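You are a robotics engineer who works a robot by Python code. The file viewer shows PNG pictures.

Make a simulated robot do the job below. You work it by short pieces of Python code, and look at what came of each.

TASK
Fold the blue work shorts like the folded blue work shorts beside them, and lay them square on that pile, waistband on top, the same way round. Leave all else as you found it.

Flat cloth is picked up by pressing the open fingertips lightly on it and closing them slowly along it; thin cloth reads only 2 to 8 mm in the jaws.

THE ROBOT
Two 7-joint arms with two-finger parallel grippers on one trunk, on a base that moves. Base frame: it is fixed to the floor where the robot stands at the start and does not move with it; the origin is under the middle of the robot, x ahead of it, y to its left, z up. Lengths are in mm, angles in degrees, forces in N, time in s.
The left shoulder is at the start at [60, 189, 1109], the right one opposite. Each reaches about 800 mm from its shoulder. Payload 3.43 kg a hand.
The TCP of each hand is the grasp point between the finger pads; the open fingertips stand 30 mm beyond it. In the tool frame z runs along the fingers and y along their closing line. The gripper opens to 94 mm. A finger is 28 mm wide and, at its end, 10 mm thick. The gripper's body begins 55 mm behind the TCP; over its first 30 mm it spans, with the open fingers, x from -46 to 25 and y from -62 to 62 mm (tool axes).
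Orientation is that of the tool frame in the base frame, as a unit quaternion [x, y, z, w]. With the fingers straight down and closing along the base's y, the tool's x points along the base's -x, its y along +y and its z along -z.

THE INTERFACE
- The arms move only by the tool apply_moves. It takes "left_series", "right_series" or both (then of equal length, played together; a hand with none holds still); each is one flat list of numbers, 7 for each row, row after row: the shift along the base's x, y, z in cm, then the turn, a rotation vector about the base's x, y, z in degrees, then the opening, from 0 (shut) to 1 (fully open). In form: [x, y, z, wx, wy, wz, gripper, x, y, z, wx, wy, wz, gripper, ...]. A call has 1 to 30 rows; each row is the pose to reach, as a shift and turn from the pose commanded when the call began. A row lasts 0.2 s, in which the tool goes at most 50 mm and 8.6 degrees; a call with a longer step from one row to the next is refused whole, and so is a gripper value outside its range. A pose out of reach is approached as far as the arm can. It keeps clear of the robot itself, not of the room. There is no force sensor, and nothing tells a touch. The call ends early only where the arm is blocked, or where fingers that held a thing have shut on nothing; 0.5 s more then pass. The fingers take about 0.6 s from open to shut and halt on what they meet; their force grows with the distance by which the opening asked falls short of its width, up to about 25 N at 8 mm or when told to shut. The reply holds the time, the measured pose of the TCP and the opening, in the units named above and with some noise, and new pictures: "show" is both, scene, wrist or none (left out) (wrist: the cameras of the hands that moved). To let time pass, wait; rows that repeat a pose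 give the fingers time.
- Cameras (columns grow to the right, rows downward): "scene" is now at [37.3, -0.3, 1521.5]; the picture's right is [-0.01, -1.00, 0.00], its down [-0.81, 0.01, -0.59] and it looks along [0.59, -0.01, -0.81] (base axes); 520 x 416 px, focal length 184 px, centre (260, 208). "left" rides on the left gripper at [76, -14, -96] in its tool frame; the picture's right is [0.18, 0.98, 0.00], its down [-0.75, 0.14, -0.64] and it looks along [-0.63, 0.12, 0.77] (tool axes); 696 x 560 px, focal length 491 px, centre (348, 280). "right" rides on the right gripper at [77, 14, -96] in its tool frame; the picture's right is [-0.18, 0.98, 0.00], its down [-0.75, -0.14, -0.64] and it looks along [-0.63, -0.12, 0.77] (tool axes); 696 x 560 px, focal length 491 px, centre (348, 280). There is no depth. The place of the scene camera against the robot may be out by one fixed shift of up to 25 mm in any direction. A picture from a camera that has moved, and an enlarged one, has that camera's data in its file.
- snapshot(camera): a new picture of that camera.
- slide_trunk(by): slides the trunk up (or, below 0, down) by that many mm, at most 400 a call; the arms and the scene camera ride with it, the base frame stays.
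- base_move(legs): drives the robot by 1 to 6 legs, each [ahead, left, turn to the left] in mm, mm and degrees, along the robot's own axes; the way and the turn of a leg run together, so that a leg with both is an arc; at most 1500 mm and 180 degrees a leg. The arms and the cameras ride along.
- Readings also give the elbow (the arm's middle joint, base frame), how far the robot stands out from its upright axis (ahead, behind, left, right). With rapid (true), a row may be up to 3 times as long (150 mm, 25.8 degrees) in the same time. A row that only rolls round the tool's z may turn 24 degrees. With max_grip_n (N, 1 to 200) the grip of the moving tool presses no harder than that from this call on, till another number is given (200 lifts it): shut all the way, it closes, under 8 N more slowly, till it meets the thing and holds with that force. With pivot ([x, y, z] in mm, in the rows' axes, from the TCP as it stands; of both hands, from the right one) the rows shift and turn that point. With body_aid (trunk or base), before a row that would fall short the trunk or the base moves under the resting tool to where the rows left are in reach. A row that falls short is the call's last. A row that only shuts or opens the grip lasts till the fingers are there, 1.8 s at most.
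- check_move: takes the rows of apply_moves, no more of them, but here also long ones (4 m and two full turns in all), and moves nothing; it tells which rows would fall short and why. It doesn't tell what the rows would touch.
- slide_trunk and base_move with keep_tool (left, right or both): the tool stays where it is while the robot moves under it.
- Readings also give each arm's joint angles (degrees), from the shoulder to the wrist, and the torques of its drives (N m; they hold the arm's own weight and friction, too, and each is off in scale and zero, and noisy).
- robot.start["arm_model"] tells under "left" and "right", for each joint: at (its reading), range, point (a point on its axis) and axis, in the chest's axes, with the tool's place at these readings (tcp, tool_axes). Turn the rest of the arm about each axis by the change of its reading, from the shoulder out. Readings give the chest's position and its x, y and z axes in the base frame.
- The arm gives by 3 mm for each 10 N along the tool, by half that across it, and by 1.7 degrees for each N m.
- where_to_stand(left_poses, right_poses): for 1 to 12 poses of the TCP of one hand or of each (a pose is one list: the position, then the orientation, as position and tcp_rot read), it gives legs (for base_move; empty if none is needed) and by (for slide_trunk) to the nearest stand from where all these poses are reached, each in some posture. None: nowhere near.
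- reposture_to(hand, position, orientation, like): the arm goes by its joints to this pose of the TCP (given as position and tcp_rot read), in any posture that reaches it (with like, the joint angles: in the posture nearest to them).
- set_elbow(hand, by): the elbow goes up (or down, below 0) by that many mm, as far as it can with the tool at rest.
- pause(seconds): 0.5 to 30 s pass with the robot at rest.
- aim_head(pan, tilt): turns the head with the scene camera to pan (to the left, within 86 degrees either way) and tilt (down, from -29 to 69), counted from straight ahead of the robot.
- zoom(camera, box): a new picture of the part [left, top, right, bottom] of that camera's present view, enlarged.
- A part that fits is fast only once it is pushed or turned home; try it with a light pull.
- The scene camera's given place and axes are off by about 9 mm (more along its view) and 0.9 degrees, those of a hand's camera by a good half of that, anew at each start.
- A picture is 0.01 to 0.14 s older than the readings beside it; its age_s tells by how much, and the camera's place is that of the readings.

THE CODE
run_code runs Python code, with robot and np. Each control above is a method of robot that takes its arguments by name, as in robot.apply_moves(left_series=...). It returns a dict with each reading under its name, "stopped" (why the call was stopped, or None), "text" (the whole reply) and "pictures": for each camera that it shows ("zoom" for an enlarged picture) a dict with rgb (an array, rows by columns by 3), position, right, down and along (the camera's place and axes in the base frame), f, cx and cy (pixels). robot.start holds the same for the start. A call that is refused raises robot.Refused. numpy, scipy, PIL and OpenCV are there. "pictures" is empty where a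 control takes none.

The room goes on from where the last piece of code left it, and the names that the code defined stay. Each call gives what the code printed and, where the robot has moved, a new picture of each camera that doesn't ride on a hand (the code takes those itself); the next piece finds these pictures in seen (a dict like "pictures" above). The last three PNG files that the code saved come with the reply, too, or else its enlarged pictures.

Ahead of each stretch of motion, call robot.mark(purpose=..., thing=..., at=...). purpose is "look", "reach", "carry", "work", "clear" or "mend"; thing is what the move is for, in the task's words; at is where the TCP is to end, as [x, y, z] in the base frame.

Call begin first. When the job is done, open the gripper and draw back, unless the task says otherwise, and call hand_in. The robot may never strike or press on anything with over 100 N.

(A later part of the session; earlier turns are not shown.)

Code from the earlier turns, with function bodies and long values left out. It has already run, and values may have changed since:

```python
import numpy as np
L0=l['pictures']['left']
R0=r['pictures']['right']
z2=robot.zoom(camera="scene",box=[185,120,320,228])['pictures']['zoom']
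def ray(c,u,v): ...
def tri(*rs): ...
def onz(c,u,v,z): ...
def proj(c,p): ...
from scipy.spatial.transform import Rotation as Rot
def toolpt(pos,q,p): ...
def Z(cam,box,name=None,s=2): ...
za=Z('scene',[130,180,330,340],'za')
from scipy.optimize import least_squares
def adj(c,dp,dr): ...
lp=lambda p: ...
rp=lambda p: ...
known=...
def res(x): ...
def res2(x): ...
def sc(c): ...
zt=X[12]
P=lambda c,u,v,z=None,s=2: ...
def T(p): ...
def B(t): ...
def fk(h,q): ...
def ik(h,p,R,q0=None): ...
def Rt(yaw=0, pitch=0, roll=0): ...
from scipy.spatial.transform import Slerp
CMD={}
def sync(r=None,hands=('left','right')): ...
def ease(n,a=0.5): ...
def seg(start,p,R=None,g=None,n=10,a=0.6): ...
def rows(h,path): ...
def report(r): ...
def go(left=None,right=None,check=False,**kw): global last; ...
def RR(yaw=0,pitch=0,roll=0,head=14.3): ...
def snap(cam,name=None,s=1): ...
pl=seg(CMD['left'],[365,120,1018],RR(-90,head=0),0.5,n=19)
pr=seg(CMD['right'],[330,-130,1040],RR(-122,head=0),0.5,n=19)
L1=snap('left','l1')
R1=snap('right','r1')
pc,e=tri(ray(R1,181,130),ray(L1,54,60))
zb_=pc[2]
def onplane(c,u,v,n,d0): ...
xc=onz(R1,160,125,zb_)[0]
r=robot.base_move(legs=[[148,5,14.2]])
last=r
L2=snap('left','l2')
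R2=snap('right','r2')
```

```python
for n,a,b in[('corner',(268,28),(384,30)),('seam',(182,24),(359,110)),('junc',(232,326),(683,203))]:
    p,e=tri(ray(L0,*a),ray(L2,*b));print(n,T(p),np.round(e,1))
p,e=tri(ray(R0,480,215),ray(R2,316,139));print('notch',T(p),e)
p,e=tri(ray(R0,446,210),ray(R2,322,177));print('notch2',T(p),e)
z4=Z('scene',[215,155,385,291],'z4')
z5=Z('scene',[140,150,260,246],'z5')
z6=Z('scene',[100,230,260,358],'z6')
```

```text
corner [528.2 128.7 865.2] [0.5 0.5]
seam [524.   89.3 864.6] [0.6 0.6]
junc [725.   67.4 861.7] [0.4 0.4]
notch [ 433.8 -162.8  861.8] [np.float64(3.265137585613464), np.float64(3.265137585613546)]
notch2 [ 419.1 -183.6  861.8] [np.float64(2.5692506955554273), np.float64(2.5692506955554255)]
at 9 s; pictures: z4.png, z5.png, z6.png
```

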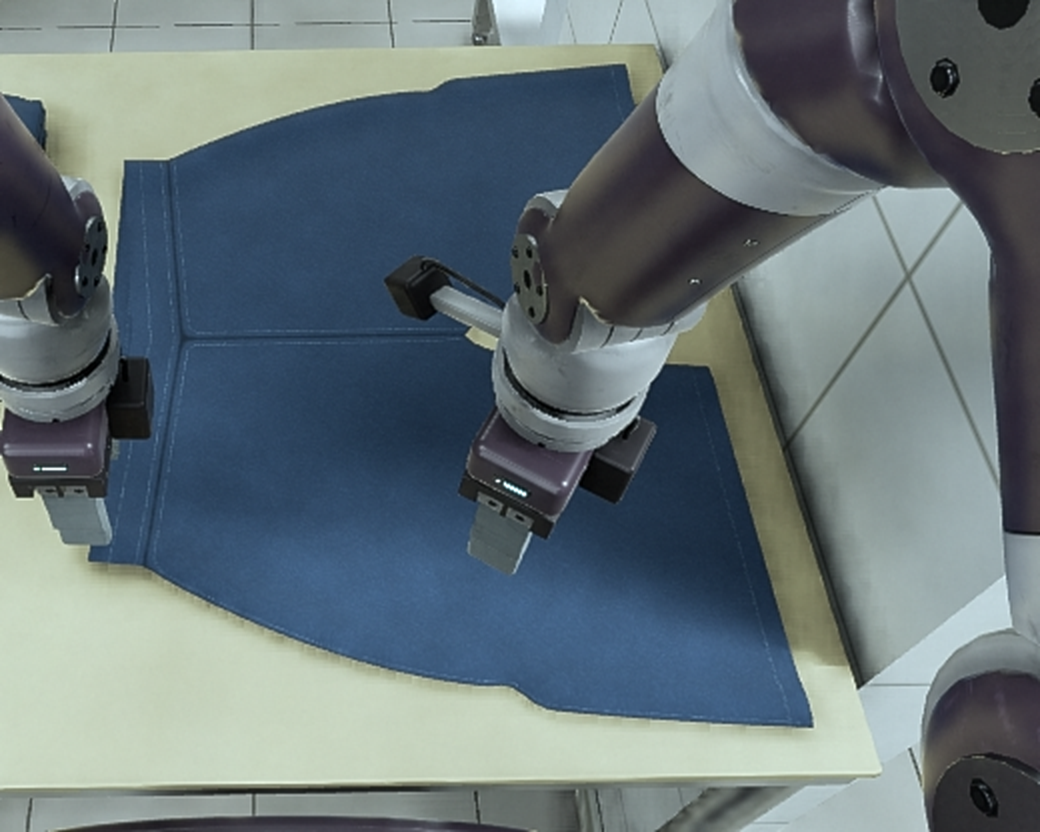

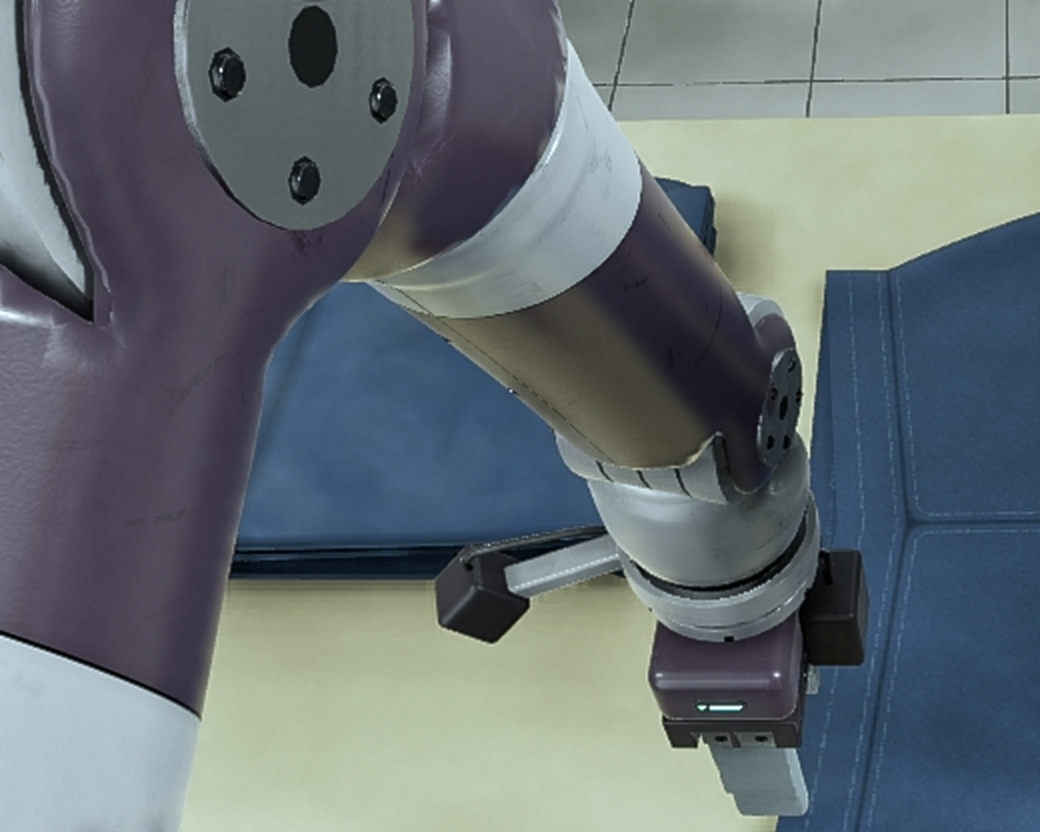

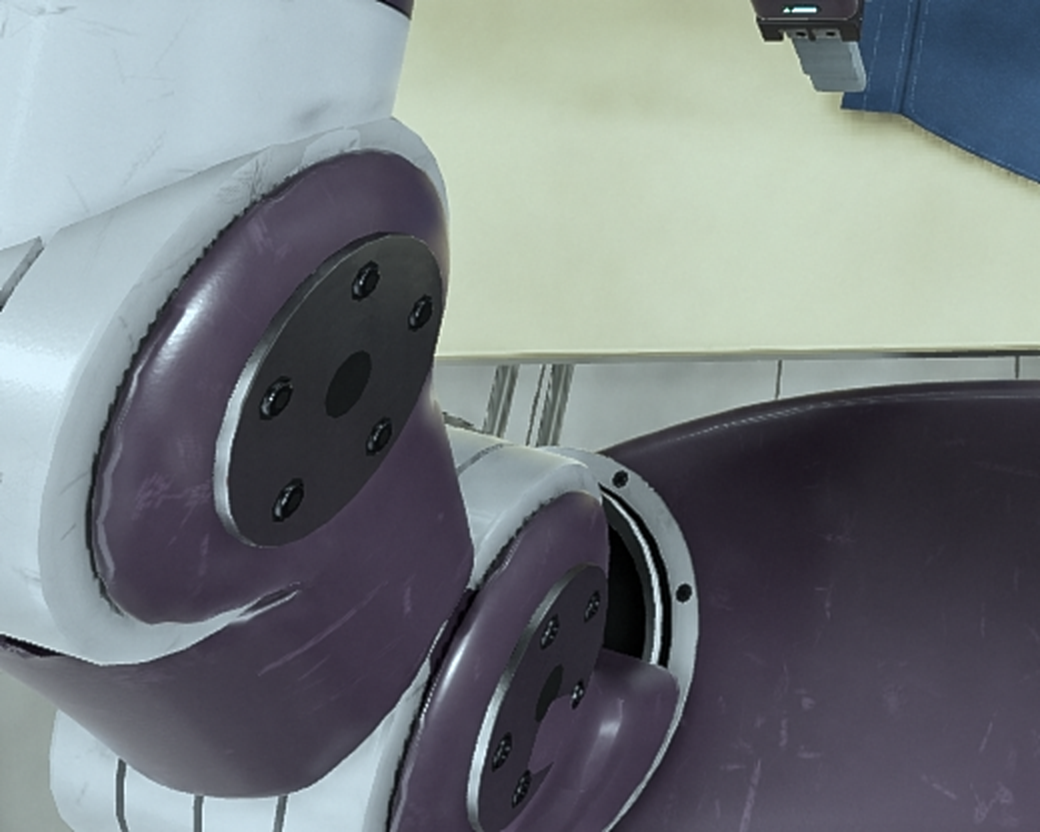

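```python
def camadj(c,dp,dr):
    M=np.array([c['right'],c['down'],c['along']],float).T
    R=Rot.from_rotvec(M@np.radians(dr));c2=dict(c)
    c2['position']=np.array(c['position'],float)+M@dp
    for k in('right','down','along'):c2[k]=R.apply(np.array(c[k],float))
    return c2
h2=lambda u,v:(u/2,v/2)
OBS={'wnear':[('S',z2,h2(131,713)),('S',z4,h2(89,560)),('L',L0,(268,28)),('L',L2,(384,30))],
'wseam':[('S',z2,h2(205,705)),('S',z4,h2(146,565)),('L',L0,(182,24)),('L',L2,(359,110))],
'junc':[('S',z2,h2(208,450)),('S',z4,h2(182,340)),('L',L0,(232,326)),('L',L2,(683,203))],
'wfar':[('S',z2,h2(89,267)),('S',z4,h2(125,160))],
'hfo':[('S',z2,h2(693,73)),('S',z4,h2(626,64))],
'hno':[('S',z4,h2(813,727)),('R',R0,(241,274))],
'hni':[('S',z2,h2(853,369)),('S',z4,h2(710,366)),('R',R0,(378,443))],
'notch':[('S',z2,h2(692,738)),('S',z4,h2(511,686)),('R',R0,(480,215)),('R',R2,(316,139))],
'crotch':[('S',z2,h2(560,385)),('S',z4,h2(465,333)),('R',R0,(551,424))]}
FL=[[('S',za,h2(747,350)),('R',R0,(388,107))],[('S',za,h2(569,396)),('R',R0,(513,50))]]
KN=[(c,h2(*uv),p) for c,uv,p in known]+[(z4,h2(87,544),toolpt(last['left_position'],last['left_tcp_rot'],[0,-33,30])),(z4,h2(491,565),toolpt(last['right_position'],last['right_tcp_rot'],[0,-33,30]))]
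print([T(k[2]) for k in KN[-2:]])
names=list(OBS)
def cams(x): return {'S':(x[0:3],x[3:6]),'L':(x[6:9],x[9:12]),'R':(x[12:15],x[15:18])}
def dist(c,uv,p):
    o,d=ray(c,*uv);return np.cross(p-o,d)
def resb(x):
    C=cams(x);r=[];zc_=x[18]
    for i,n in enumerate(names):
        p=x[19+3*i:22+3*i]
        for k,c,uv in OBS[n]: r+=list(dist(camadj(c,*C[k]),uv,p)/2.5)
        r.append((p[2]-zc_)/1.5)
    for ob in FL:
        a,b=[onz(camadj(c,*C[k]),*uv,0) for k,c,uv in ob];r+=list((a-b)[:2]/8)
    for c,uv,p in KN: r+=list(dist(camadj(c,*C['S']),uv,p)/3)
    r+=list(x[:3]/14)+list(x[3:6]/.6)+list(x[6:9]/3)+list(x[9:12]/.35)+list(x[12:15]/3)+list(x[15:18]/.35)
    return np.array(r)
x0=np.r_[np.zeros(18),863,np.concatenate([onz(OBS[n][0][1],*OBS[n][0][2],863) for n in names])]
s=least_squares(resb,x0);XB=s.x;print(s.cost,np.round(XB[:19],2).tolist())
for i,n in enumerate(names):print(n,T(XB[19+3*i:22+3*i]))
CC=cams(XB)
def PT(k,c,u,v,z,s=1): return T(onz(camadj(c,*CC[k]),u/s,v/s,z))
for uv in[(881,772),(0,787),(860,685),(735,290),(655,45),(680,722),(546,708)]:print(uv,PT('S',z4,*uv,860,2))
for uv in[(320,295),(245,500),(230,578),(435,578),(238,547),(450,543),(712,187)]:print(uv,PT('S',z5,*uv,860,2),PT('S',z5,*uv,900,2))
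```

```text
[array([481.3, 103.4, 989.2]), array([ 450.7, -129.3, 1010.8])]
10.798186337578183 [-6.25, 10.11, 17.77, -0.14, -0.56, 0.05, -0.93, -1.01, 1.9, 0.1, -0.15, 0.14, -2.01, -1.29, -0.14, -0.36, -0.18, 0.08, 861.57]
wnear [527.4 127.2 861.4]
wseam [522.9  87.3 861.2]
junc [719.7  67.  861.6]
wfar [920.  127.7 861.7]
hfo [1040.8 -354.5  861.6]
hno [ 404.4 -354.2  861.7]
hni [ 683.7 -352.2  861.4]
notch [ 432.5 -163.5  861.8]
crotch [ 720.3 -163.6  861.7]
(881, 772) [ 375.4 -389.7  860. ]
(0, 787) [372.6 169.7 860. ]
(860, 685) [ 430.7 -393.7  860. ]
(735, 290) [ 761.4 -392.6  860. ]
(655, 45) [1069.  -389.3  860. ]
(680, 722) [ 408.  -269.3  860. ]
(546, 708) [ 418.  -183.4  860. ]
(320, 295) [903.8 453.  860. ] [865.7 428.4 900. ]
(245, 500) [741.1 455.3 860. ] [711.7 430.6 900. ]
(230, 578) [686.7 448.5 860. ] [660.2 424.  900. ]
(435, 578) [685.  332.6 860. ] [658.6 314.3 900. ]
(238, 547) [707.9 450.  860. ] [680.3 425.5 900. ]
(450, 543) [708.8 329.  860. ] [681.2 311.  900. ]
(712, 187) [999.2 211.6 860. ] [956.1 199.8 900. ]
at 9 s; pictures: none, as the robot has not moved
```

```python
GL=np.array([554,106,0.]);GR=np.array([435,-312,0.])
Rg=RR(-90)
robot.mark(purpose="reach",thing="blue work shorts, near side seam",at=list(B([554,106,888])))
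def bez(start,ctrl,p,R=None,g=None,n=10,a=0.6):
    p0,R0_,g0=start;R=R0_ if R is None else R;g=g0 if g is None else g
    sl=Slerp([0,1],Rot.concatenate([R0_,R]));ctrl=np.array(ctrl,float);p=np.array(p,float)
    return [[(1-s)**2*p0+2*s*(1-s)*ctrl+s*s*p,sl(min(1,s)),g0+(g-g0)*s] for s in ease(n,a)]
pl=bez(CMD['left'],B([554,106,980]),B([554,106,908]),Rg,0.5,n=11)
pr=bez(CMD['right'],B([437,-305,1000]),B([435,-312,908]),Rg,0.5,n=11)
r=go(pl,pr)
L3=snap('left','l3',1.5);R3=snap('right','r3',1.5)
```

```text
left T [554.5 105.4 907.5] cmd-meas [-0.6  0.5  0.5] open 47.0 q [-11.2, 37.8, 29.0, 101.0, -1.0, 12.1, -77.6] tq [0.62, -14.25, -8.1, -0.64, -0.16, 0.27, 0.08]
right T [ 435.1 -312.1  908.1] cmd-meas [-0.1  0.1 -0.1] open 47.0 q [25.5, 20.5, 49.5, 110.5, -4.0, -0.4, 68.5] tq [0.33, -9.56, -5.71, -0.58, -0.09, -0.03, 0.0]
t 11.9 stopped None
at 12 s; pictures: scene, l3.png, r3.png
```

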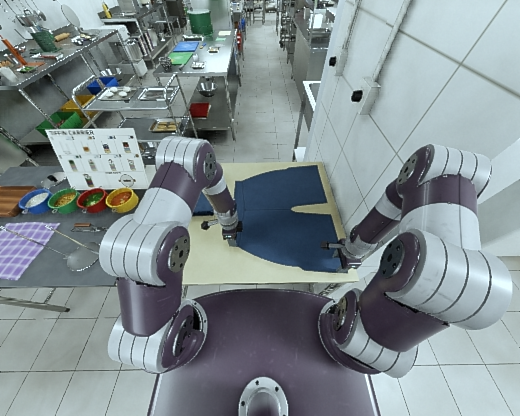

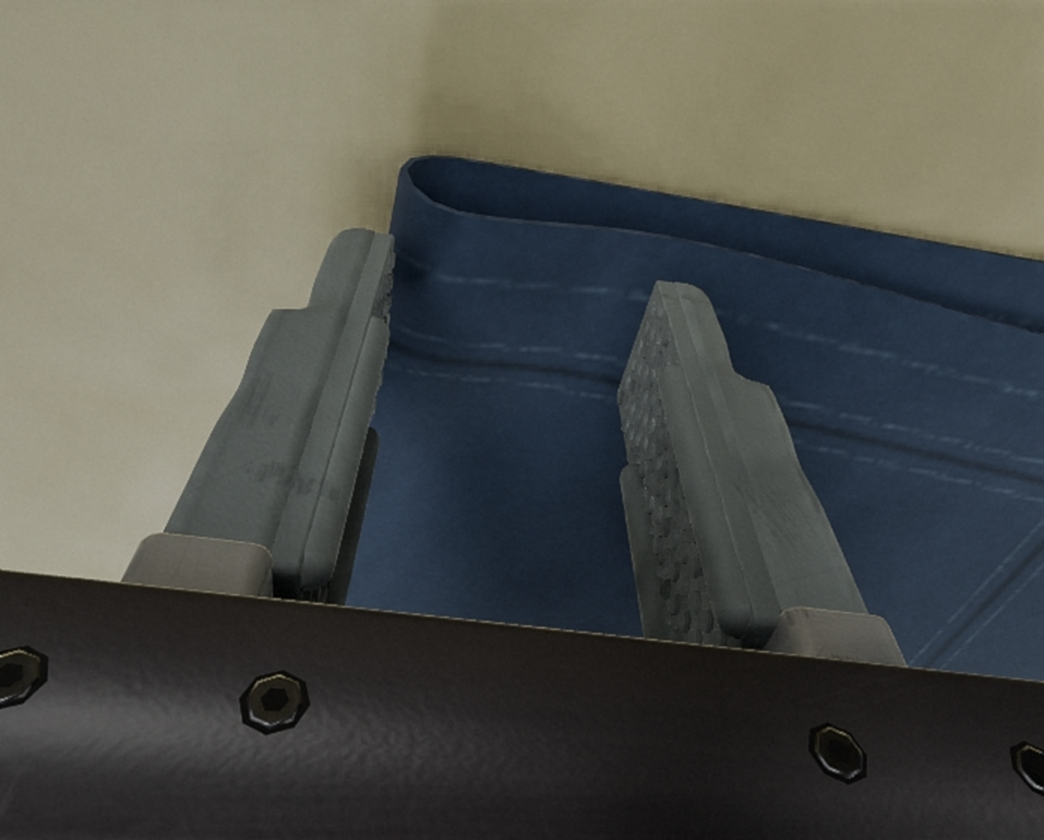

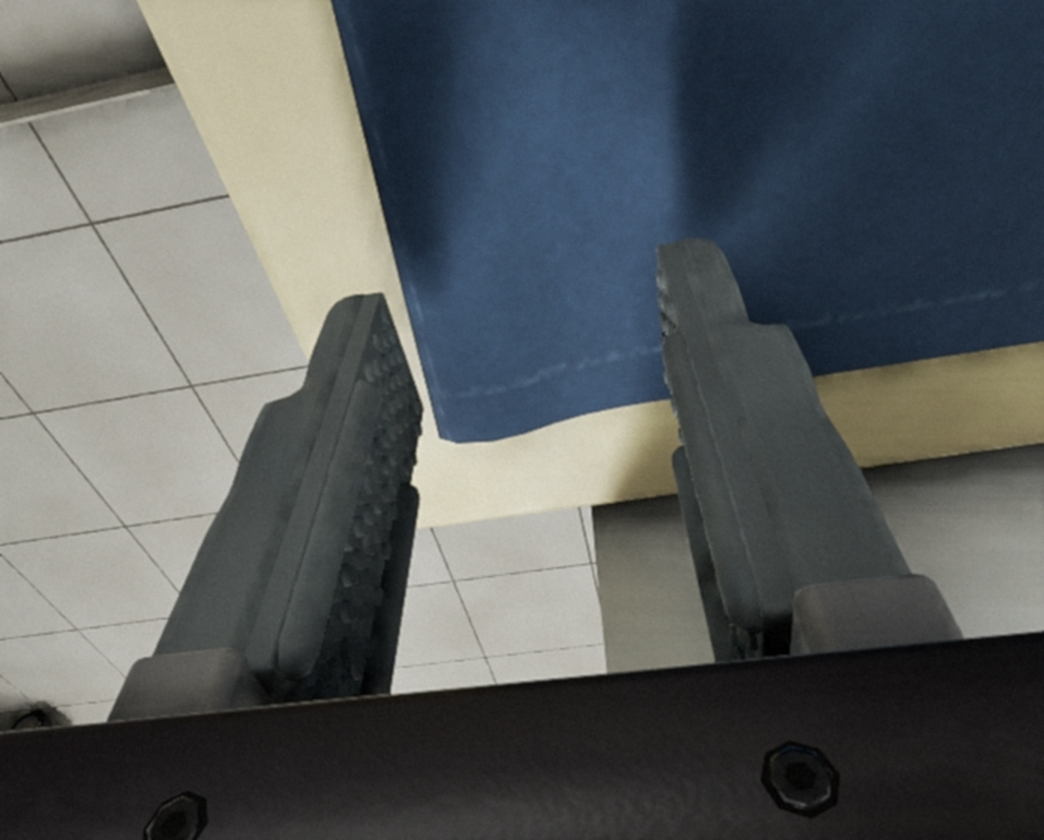

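```python
for z in(850,855,860):
    print(z,'near edge u: L1',PT('L',L1,333,0,z)[0].round(1),PT('L',L1,366,418,z)[0].round(1),'L2',PT('L',L2,60,0,z)[0].round(1),PT('L',L2,117,325,z)[0].round(1),'R2',PT('R',R2,20,0,z)[0].round(1),PT('R',R2,455,358,z)[0].round(1),'R3',PT('R',R3,138,0,z,1.5)[0].round(1),PT('R',R3,305,360,z,1.5)[0].round(1),
      '| right edge v: R3',PT('R',R3,425,527,z,1.5)[1].round(1),PT('R',R3,1040,443,z,1.5)[1].round(1),'R2',PT('R',R2,574,304,z)[1].round(1),PT('R',R2,694,237,z)[1].round(1))
def triA(*obs):
    p,e=tri(*[ray(camadj(c,*CC[k]),*uv) for k,c,uv in obs]);return T(p),np.round(e,1)
print('hem corner',triA(('R',R0,(241,274)),('R',R3,(440/1.5,438/1.5))))
print('waist corner',triA(('L',L0,(268,28)),('L',L2,(384,30)),('L',L3,(403/1.5,165/1.5))))
for z in(857,862):
    print([PT('R',R3,*uv,z,1.5) for uv in[(332,0),(400,280),(438,436)]],[PT('L',L3,*uv,z,1.5) for uv in[(402,168),(392,230),(700,192)]])
for h,k,c in(('left','L',L3),('right','R',R3)):
    print(h,[ (proj(camadj(c,*CC[k]),toolpt(last[h+'_position'],last[h+'_tcp_rot'],[x,y,30]))*1.5) for x in(13,-13) for y in(-23.5,23.5)])
```

```text
850 near edge u: L1 377.2 376.5 L2 373.8 373.6 R2 369.8 371.9 R3 371.8 371.5 | right edge v: R3 -399.3 -397.2 R2 -406.8 -404.0
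855 near edge u: L1 377.4 376.7 L2 376.2 376.0 R2 372.6 374.7 R3 374.3 373.9 | right edge v: R3 -393.9 -391.9 R2 -401.2 -398.5
860 near edge u: L1 377.6 377.0 L2 378.6 378.4 R2 375.4 377.5 R3 376.8 376.4 | right edge v: R3 -388.6 -386.6 R2 -395.7 -393.0
hem corner (array([ 403.5, -352. ,  865.1]), array([0.5, 0.5]))
waist corner (array([527.3, 128.3, 863.8]), array([1.3, 1. , 0.3]))
[array([ 409.1, -254.1,  857. ]), array([ 404.5, -310.2,  857. ]), array([ 400.6, -357.4,  857. ])] [array([526.5, 125.2, 857. ]), array([525.5, 111.5, 857. ]), array([586.8, 131.2, 857. ])]
[array([ 410.5, -253.4,  862. ]), array([ 405.9, -307.6,  862. ]), array([ 402.2, -353.2,  862. ])] [array([527. , 127.2, 862. ]), array([525.9, 114. , 862. ]), array([585.2, 133. , 862. ])]
left [array([410.3, 248.9]), array([655. , 289.5]), array([399.6, 362.1]), array([619.3, 394.6])]
right [array([403.9, 278.2]), array([647.6, 236.5]), array([438.7, 383.2]), array([657.5, 350. ])]
at 12 s; pictures: none, as the robot has not moved
```

```python
pl=seg(CMD['left'],B([559,106,886]),n=4)
pr=seg(CMD['right'],B([440,-312,886]),n=4)
r=go(pl,pr)
L4=snap('left','l4');R4=snap('right','r4')
```

```text
left T [559.7 105.3 886.6] cmd-meas [-0.8  0.5 -0.6] open 47.0 q [-11.0, 41.8, 29.4, 97.8, -1.2, 10.8, -77.6] tq [0.82, -14.19, -7.53, -0.36, -0.04, 0.09, -0.01]
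right T [ 440.2 -312.2  885.8] cmd-meas [-0.3  0.1  0.2] open 47.0 q [25.0, 23.1, 53.8, 104.2, -4.5, -1.0, 69.4] tq [0.27, -9.68, -5.82, -0.52, -0.06, 0.03, 0.0]
t 13.4 stopped None
at 13 s; pictures: scene, l4.png, r4.png
```

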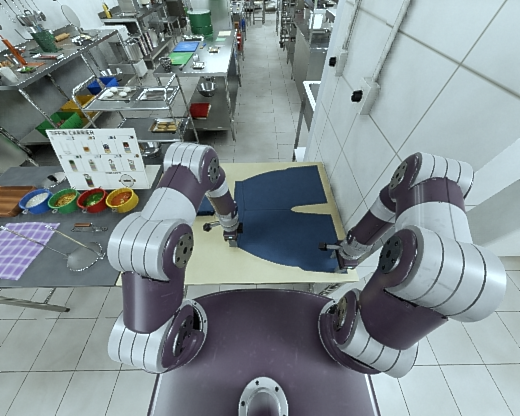

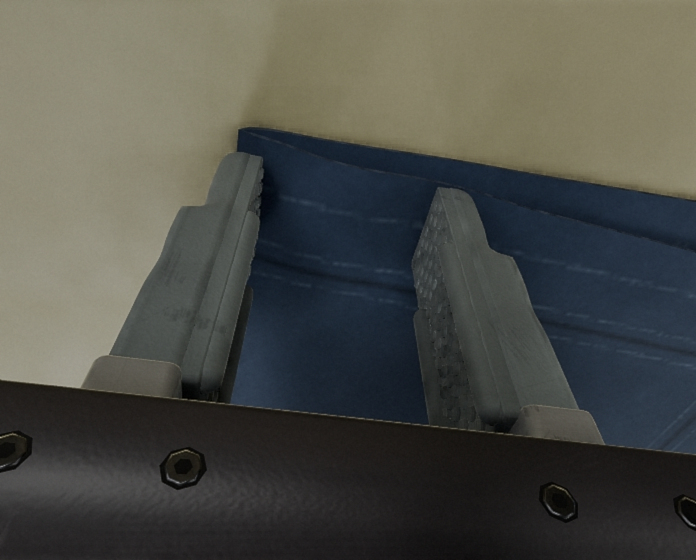

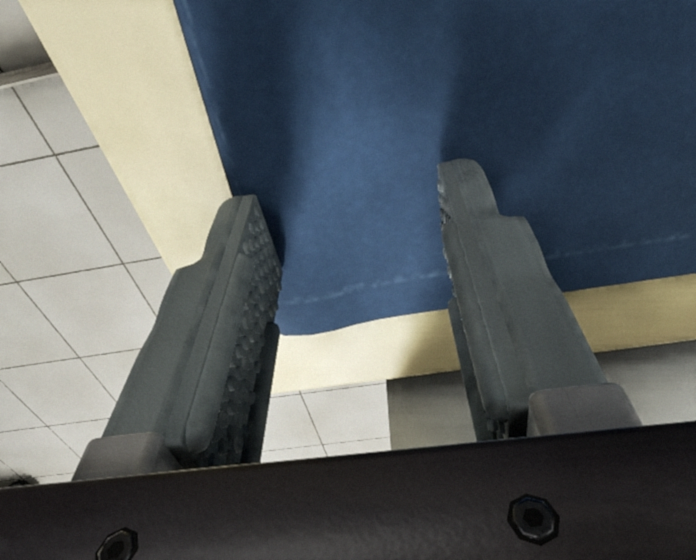

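```python
pl=seg(CMD['left'],B([559,106,883]),n=2)
pr=seg(CMD['right'],B([440,-312,882.5]),n=2)
r=go(pl,pr)
L4=snap('left','l4');R4=snap('right','r4')
```

```text
left T [559.6 105.2 886. ] cmd-meas [-0.8  0.6 -3. ] open 47.0 q [-10.9, 42.2, 28.2, 98.7, -0.8, 10.5, -78.0] tq [1.1, -12.43, -6.03, -0.03, -0.02, 0.07, -0.03]
right T [ 440.7 -312.5  882.1] cmd-meas [-0.8  0.3  0.4] open 47.0 q [24.9, 23.0, 54.6, 103.4, -6.0, -0.8, 71.0] tq [0.31, -10.67, -5.45, -0.69, 0.0, -0.01, -0.06]
t 14.4 stopped None
at 14 s; pictures: scene, l4.png, r4.png
```

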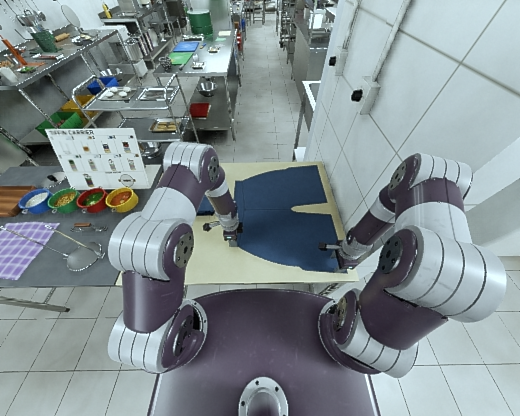

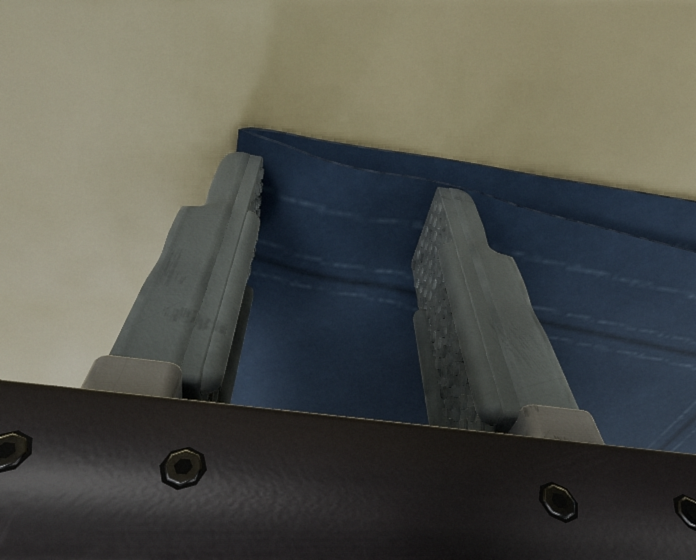

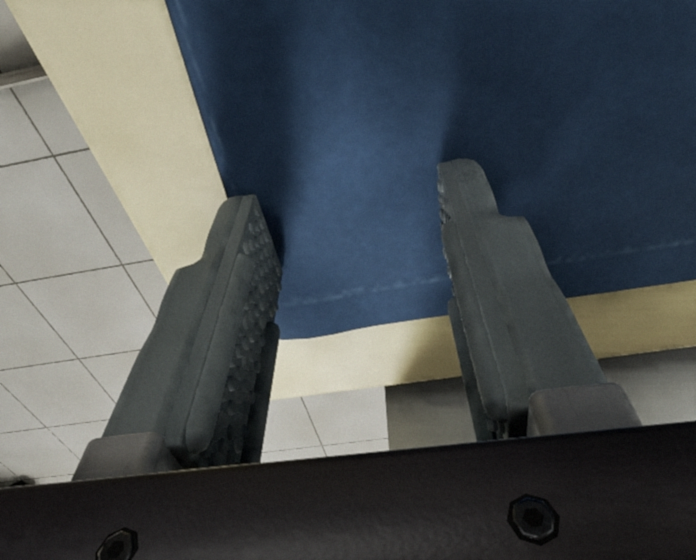

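```python
pr=seg(CMD['right'],B([440,-312,878.5]),n=2)
r=go(None,pr)
R4=snap('right','r4')
```

```text
left T [559.5 105.3 886. ] cmd-meas [-0.7  0.6 -3. ] open 47.0 q [-10.9, 42.3, 28.2, 98.6, -0.7, 10.5, -78.1] tq [1.47, -12.4, -6.19, 0.26, -0.18, 0.19, 0.08]
right T [ 440.3 -312.3  880.8] cmd-meas [-0.4  0.2 -2.3] open 47.0 q [25.0, 22.9, 55.3, 102.7, -6.9, -0.9, 71.9] tq [-0.15, -8.23, -3.49, -0.57, 0.03, 0.15, -0.07]
t 15.2 stopped None
at 15 s; pictures: scene, r4.png
```

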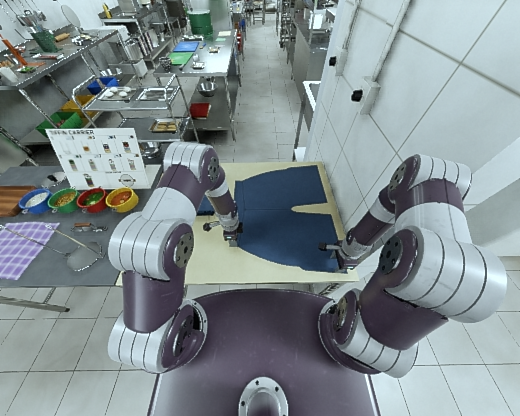

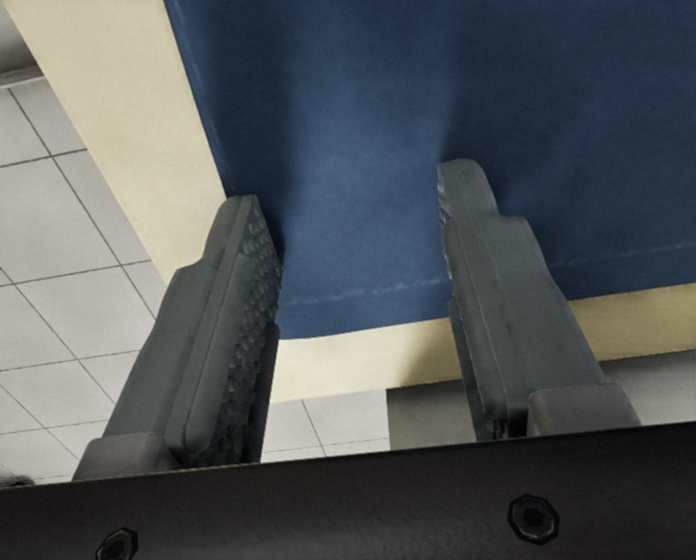

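```python
robot.mark(purpose="work",thing="blue work shorts, pinch the near side seam",at=list(B([578,106,883])))
pl=seg(CMD['left'],B([578,106,883.5]),g=0,n=7,a=0);pl+=[pl[-1]]*2
pr=seg(CMD['right'],B([459,-312,878.5]),g=0,n=7,a=0);pr+=[pr[-1]]*2
r=go(pl,pr)
L5=snap('left','l5');R5=snap('right','r5')
z7=Z('scene',[215,155,385,291],'z7')
```

```text
left T [577.1 105.8 886.7] cmd-meas [ 0.8  0.4 -3.2] open 7.3 q [-10.2, 44.4, 26.3, 95.1, 0.6, 14.3, -80.2] tq [1.64, -13.25, -7.1, -0.69, -0.19, -0.35, 0.03]
right T [ 458.2 -312.   881. ] cmd-meas [ 0.7  0.1 -2.5] open 6.8 q [23.3, 28.0, 48.2, 103.8, -6.8, 0.0, 73.5] tq [0.43, -8.76, -5.48, -1.45, -0.04, -0.57, -0.02]
t 17.0 stopped None
at 17 s; pictures: scene, l5.png, r5.png, z7.png
```

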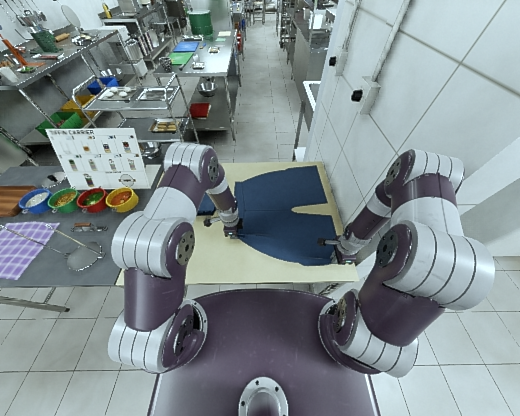

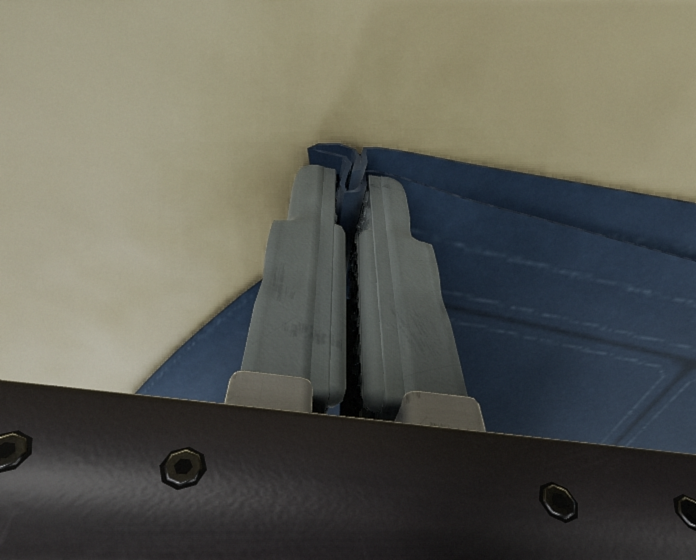

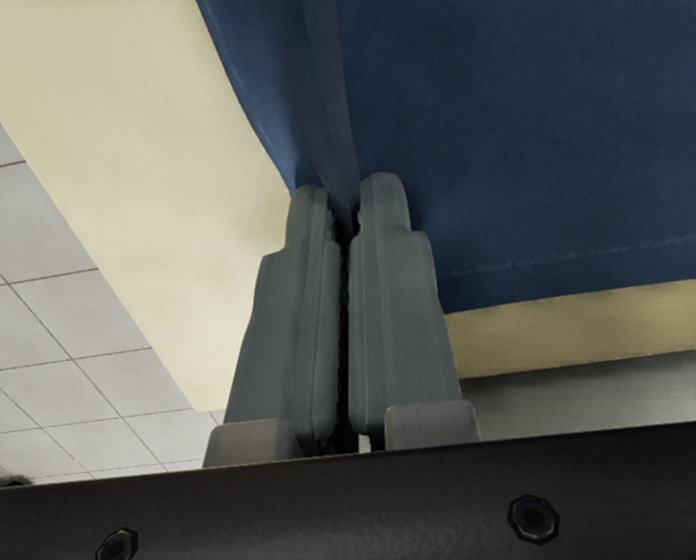

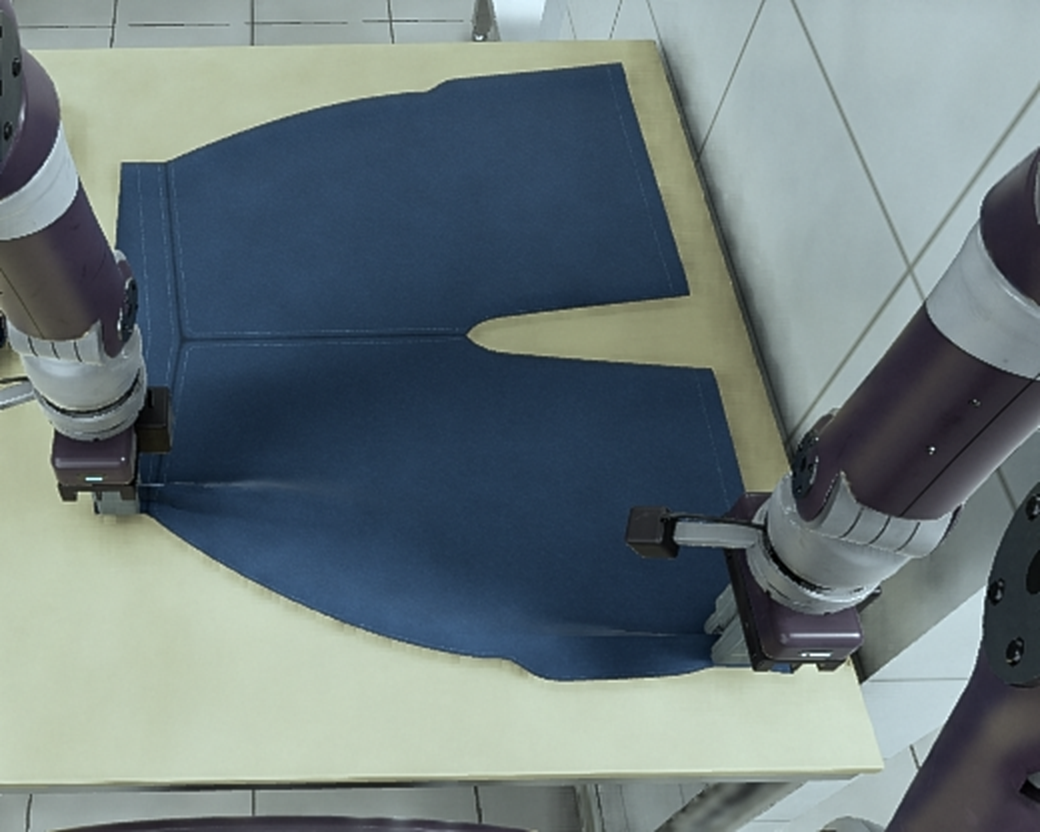

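```python
UC=722.;ZC={'left':886.5,'right':881.}
RAD={'left':UC-579,'right':UC-460};VV={'left':106,'right':-312}
def arc(h,phi,k=0.87):
    f=np.radians(phi);return B([UC-RAD[h]*np.cos(f),VV[h],ZC[h]+k*RAD[h]*np.sin(f)])
phis=70*ease(13,0.8)
pl=[[arc('left',f),Rg,0] for f in phis];pr=[[arc('right',f),Rg,0] for f in phis]
go(pl,pr,check=True)
robot.mark(purpose="work",thing="blue work shorts, fold near leg over far leg",at=list(pr[-1][0]))
r=go(pl,pr)
L6=snap('left','l6');R6=snap('right','r6')
z8=Z('scene',[205,140,375,276],'z8')
```

```text
every row is in reach
left T [ 673.4  105.8 1002.9] cmd-meas [-0.3  0.2  0.5] open 7.0 q [-8.1, 42.3, 15.6, 80.7, 0.0, 41.3, -81.7] tq [1.29, -17.14, -9.96, -2.65, -0.21, 0.21, 0.05]
right T [ 633.1 -312.5 1095.2] cmd-meas [-0.8  0.3 -0. ] open 6.2 q [14.1, 28.2, 13.7, 88.7, -0.1, 49.3, 75.9] tq [0.26, -13.44, -8.37, -4.74, -0.06, 0.01, -0.02]
t 20.2 stopped None
at 21 s; pictures: scene, l6.png, r6.png, z8.png
```

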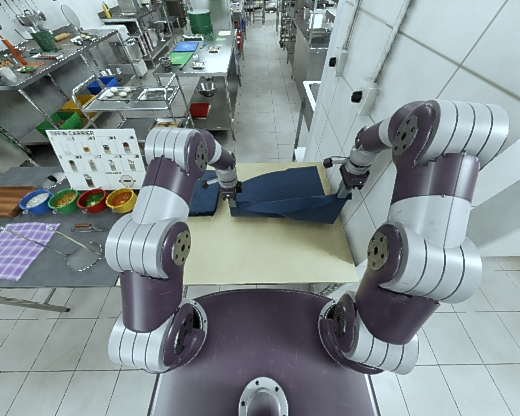

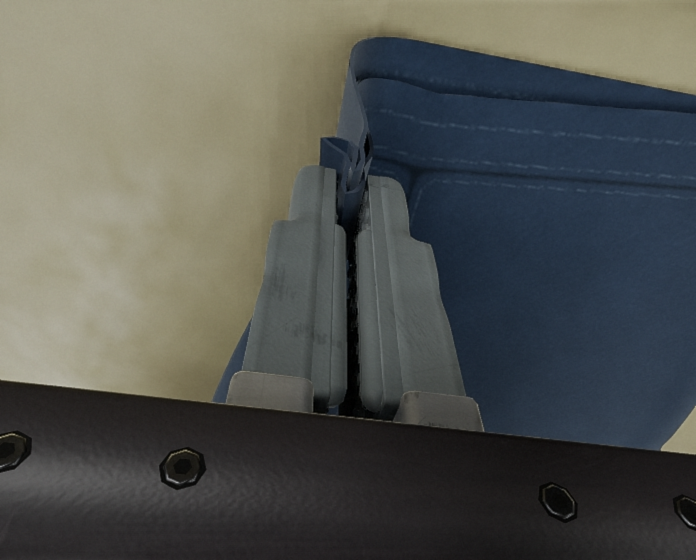

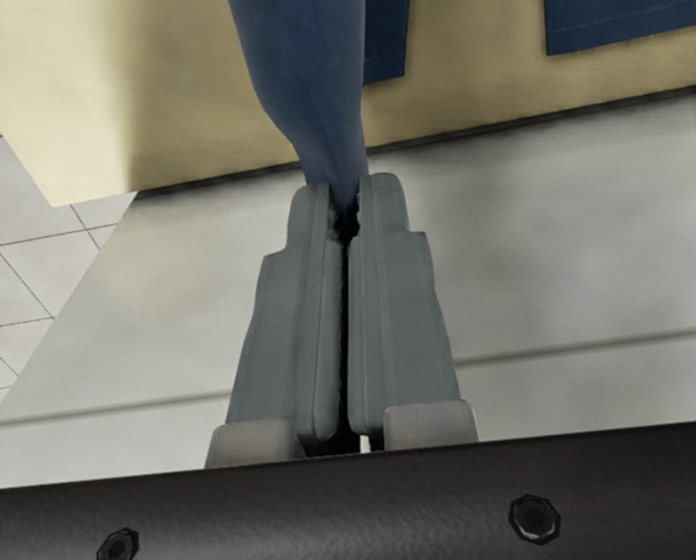

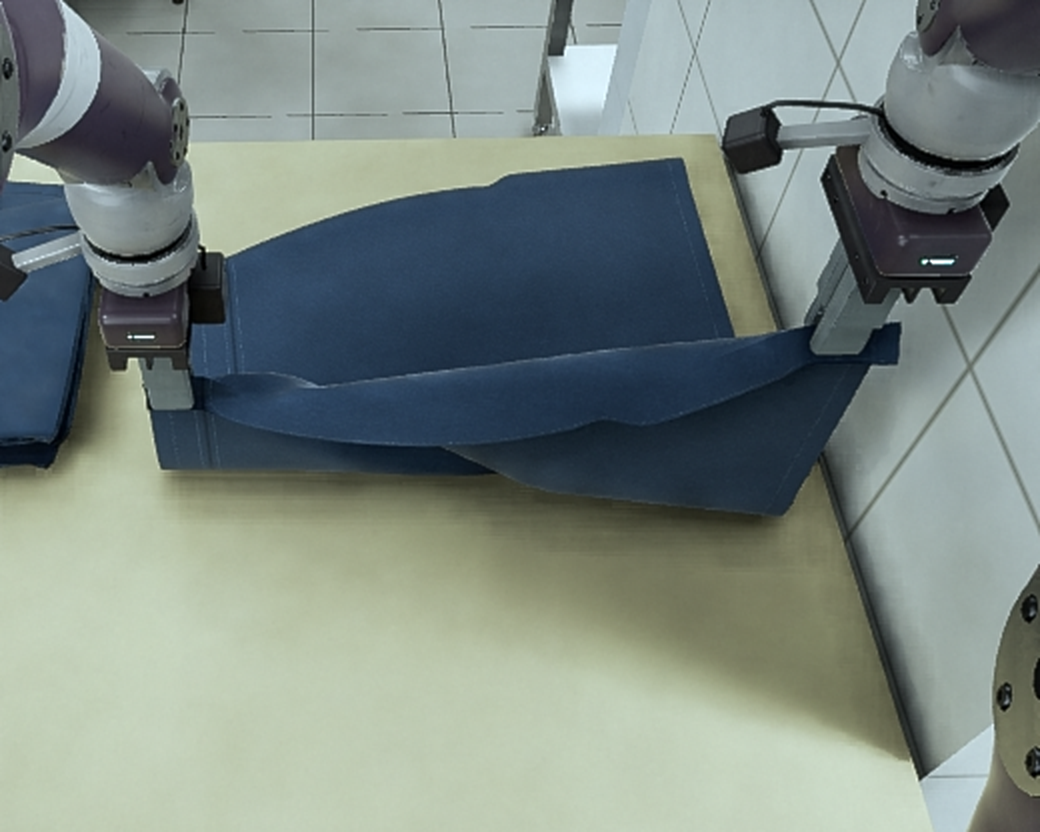

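```python
for h,p in(('right',[263,-298,-123]),('left',[303,120,-215])):
    q,e=ik(h,np.array(p),Rt(-90),last[h+'_joint angles']);print(h,q,e,fk(h,q)[2][3])
r=robot.base_move(legs=[[220,0,0]],keep_tool="both");last=r
print(r['text'])
print(T(r['left_position']),T(r['right_position']),T(list(r['robot x, y, heading'][:2])+[0]))
z9=Z('scene',[170,165,390,341],'z9')
```

```text
right [ 28.   -5.1  22.8 132.5  -0.1  29.9  62.1] 0.00012256510673870307 [ 117.4 -220.9  299.3]
left [-15.6  11.9  31.3 125.5   0.2  11.4 -74.6] 0.00013493464844074548 [218.7 143.4 248.2]
time_s: 26.3
left_position: [629.5, 270.0, 1003.2]
left_tcp_rot: [0.614, 0.79, -0.001, 0.001]
left_opening: 7.0
left_joint angles: [-15.1, 9.6, 33.3, 125.0, 0.7, 12.0, -75.4]
left_joint torques: [1.31, -10.55, -7.18, -0.29, -0.06, 0.22, 0.01]
left_elbow: [538.0, 272.0, 1466.0]
right_position: [693.3, -144.7, 1095.3]
right_tcp_rot: [0.614, 0.789, 0.001, -0.001]
right_opening: 6.2
right_joint angles: [27.7, -7.4, 24.8, 131.7, 0.1, 30.9, 62.2]
right_joint torques: [0.32, -5.38, -5.52, -3.69, -0.04, 0.02, -0.02]
right_elbow: [529.1, -104.8, 1515.2]
trunk travel left (down, up): [-789.0, 201.0]
robot x, y, heading: [364.5, 80.0, 14.2]
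stands out: [350.0, 260.0, 270.0, 350.0]
chest position: [367.1, 77.2, 1216.4]
chest axes: [[0.9698, 0.2441, -0.0005], [-0.2441, 0.9698, 0.0005], [0.0006, -0.0003, 1.0]]
head pan, tilt: [-0.6, 54.0]
[ 676.7  106.1 1003.2] [ 636.1 -311.5 1095.3] [373.  -12.5   0. ]
at 27 s; pictures: scene, z9.png
```

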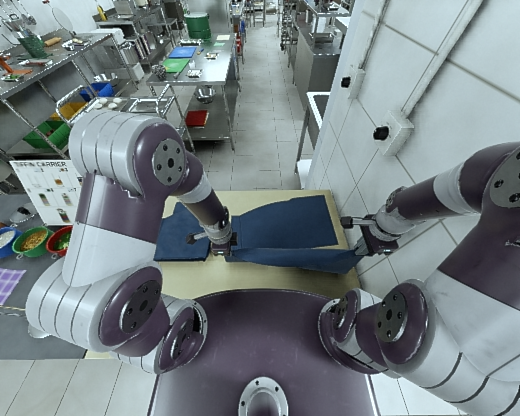

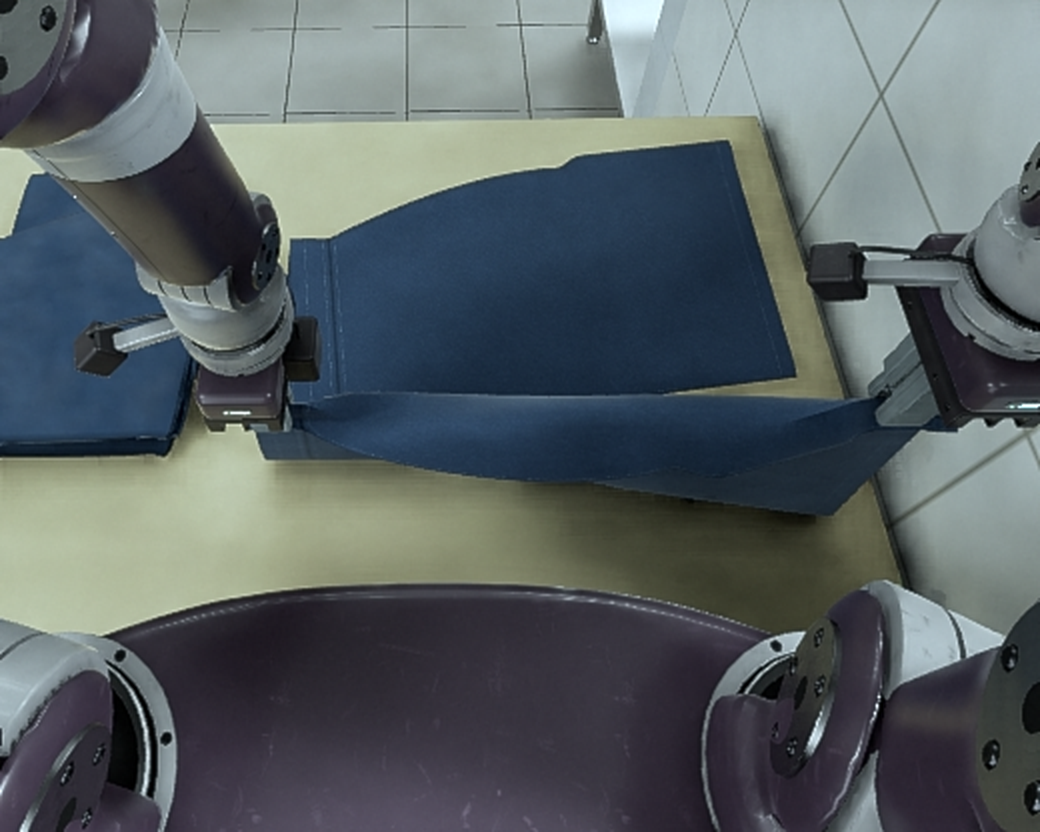

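```python
sync(r);CMD['left'][2]=0;CMD['right'][2]=0
for n,uv in dict(wfar=(291,239),hfo=(729,140),hfi=(795,376),notch=(560,166),tabfr=(758,117)).items():print(n,PT('S',z9,*uv,861.5,2))
z10=Z('scene',[130,190,230,270],'z10')
for x in(600,630,660,700):
    print(x,[round(ik('right',np.array([x,-298,-320]),Rt(-90,p),[12,56,21,86,0,20,78])[1]) for p in(0,5,10,15,20,25)])
for x in(350,400,450,500):
    print(x,[round(ik('right',np.array([x,-298,-90]),Rt(-90,p),[12,20,21,86,0,40,78])[1]) for p in(0,5,10,15,20,25)])
```

```text
wfar [909.7 130.1 861.5]
hfo [1035.  -346.7  861.5]
hfi [ 751.8 -347.6  861.5]
notch [1001.1 -155.6  861.5]
tabfr [1068.4 -386.7  861.5]
600 [0, 0, 0, 0, 0, 0]
630 [10, 0, 0, 0, 0, 0]
660 [26, 12, 0, 0, 0, 0]
700 [50, 36, 24, 12, 1, 0]
350 [0, 0, 0, 0, 0, 0]
400 [0, 0, 0, 0, 0, 0]
450 [0, 0, 0, 0, 0, 0]
500 [0, 0, 0, 0, 0, 0]
at 27 s; pictures: z10.png
```

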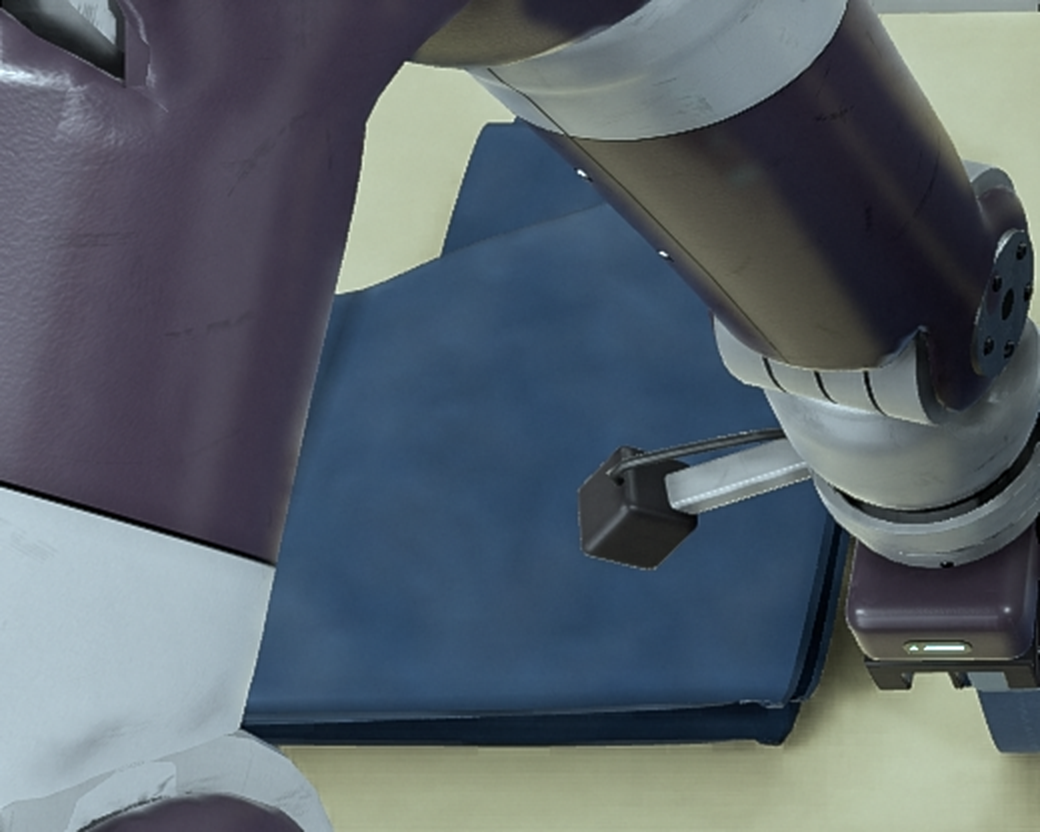

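```python
from scipy.interpolate import CubicSpline
def spline(pts,n,a=0.7,t=None):
    pts=np.array(pts,float);t=np.linspace(0,1,len(pts)) if t is None else np.array(t,float)/t[-1]
    cs=CubicSpline(t,pts,bc_type='natural');return [cs(s) for s in ease(n,a)]
tt=[0,85,140,215,300,378,436]
PR=[T(CMD['right'][0])]+[[u,v,881+h] for u,v,h in[(715,-308,247),(770,-306,228),(830,-305,184),(890,-305,124),(940,-305,63),(974,-305,17)]]
PL=[T(CMD['left'][0])]+[[u,v,886.5+h] for u,v,h in[(713,107,129),(742,108,121),(775,108,101),(808,108,71),(835,108,41),(853,108,15)]]
pr=[[B(p),Rg,0] for p in spline(PR,20,0.6,tt)];pl=[[B(p),Rg,0] for p in spline(PL,20,0.6,tt)]
print(max(np.linalg.norm(a[0]-b[0]) for a,b in zip(pl,pr)))
go(pl,pr,check=True)
robot.mark(purpose="work",thing="blue work shorts, fold near leg over far leg",at=list(pr[-1][0]))
r=go(pl,pr)
L7=snap('left','l7');R7=snap('right','r7')
z11=Z('scene',[190,165,370,309],'z11')
```

```text
430.3745461804172
every row is in reach
left T [853.5 107.8 901.5] cmd-meas [-0.5  0.   0. ] open 7.0 q [-8.6, 47.2, 25.1, 83.3, 0.2, 24.3, -81.4] tq [1.43, -16.25, -8.74, -1.55, -0.17, 0.17, 0.02]
right T [ 974.6 -304.6  897.8] cmd-meas [-0.4 -0.6  0.2] open 6.2 q [10.3, 75.2, 6.2, 47.2, -0.1, 51.4, 79.7] tq [1.14, -19.15, -9.96, -5.23, -0.15, -0.25, -0.05]
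t 31.3 stopped None
at 31 s; pictures: scene, l7.png, r7.png, z11.png
```

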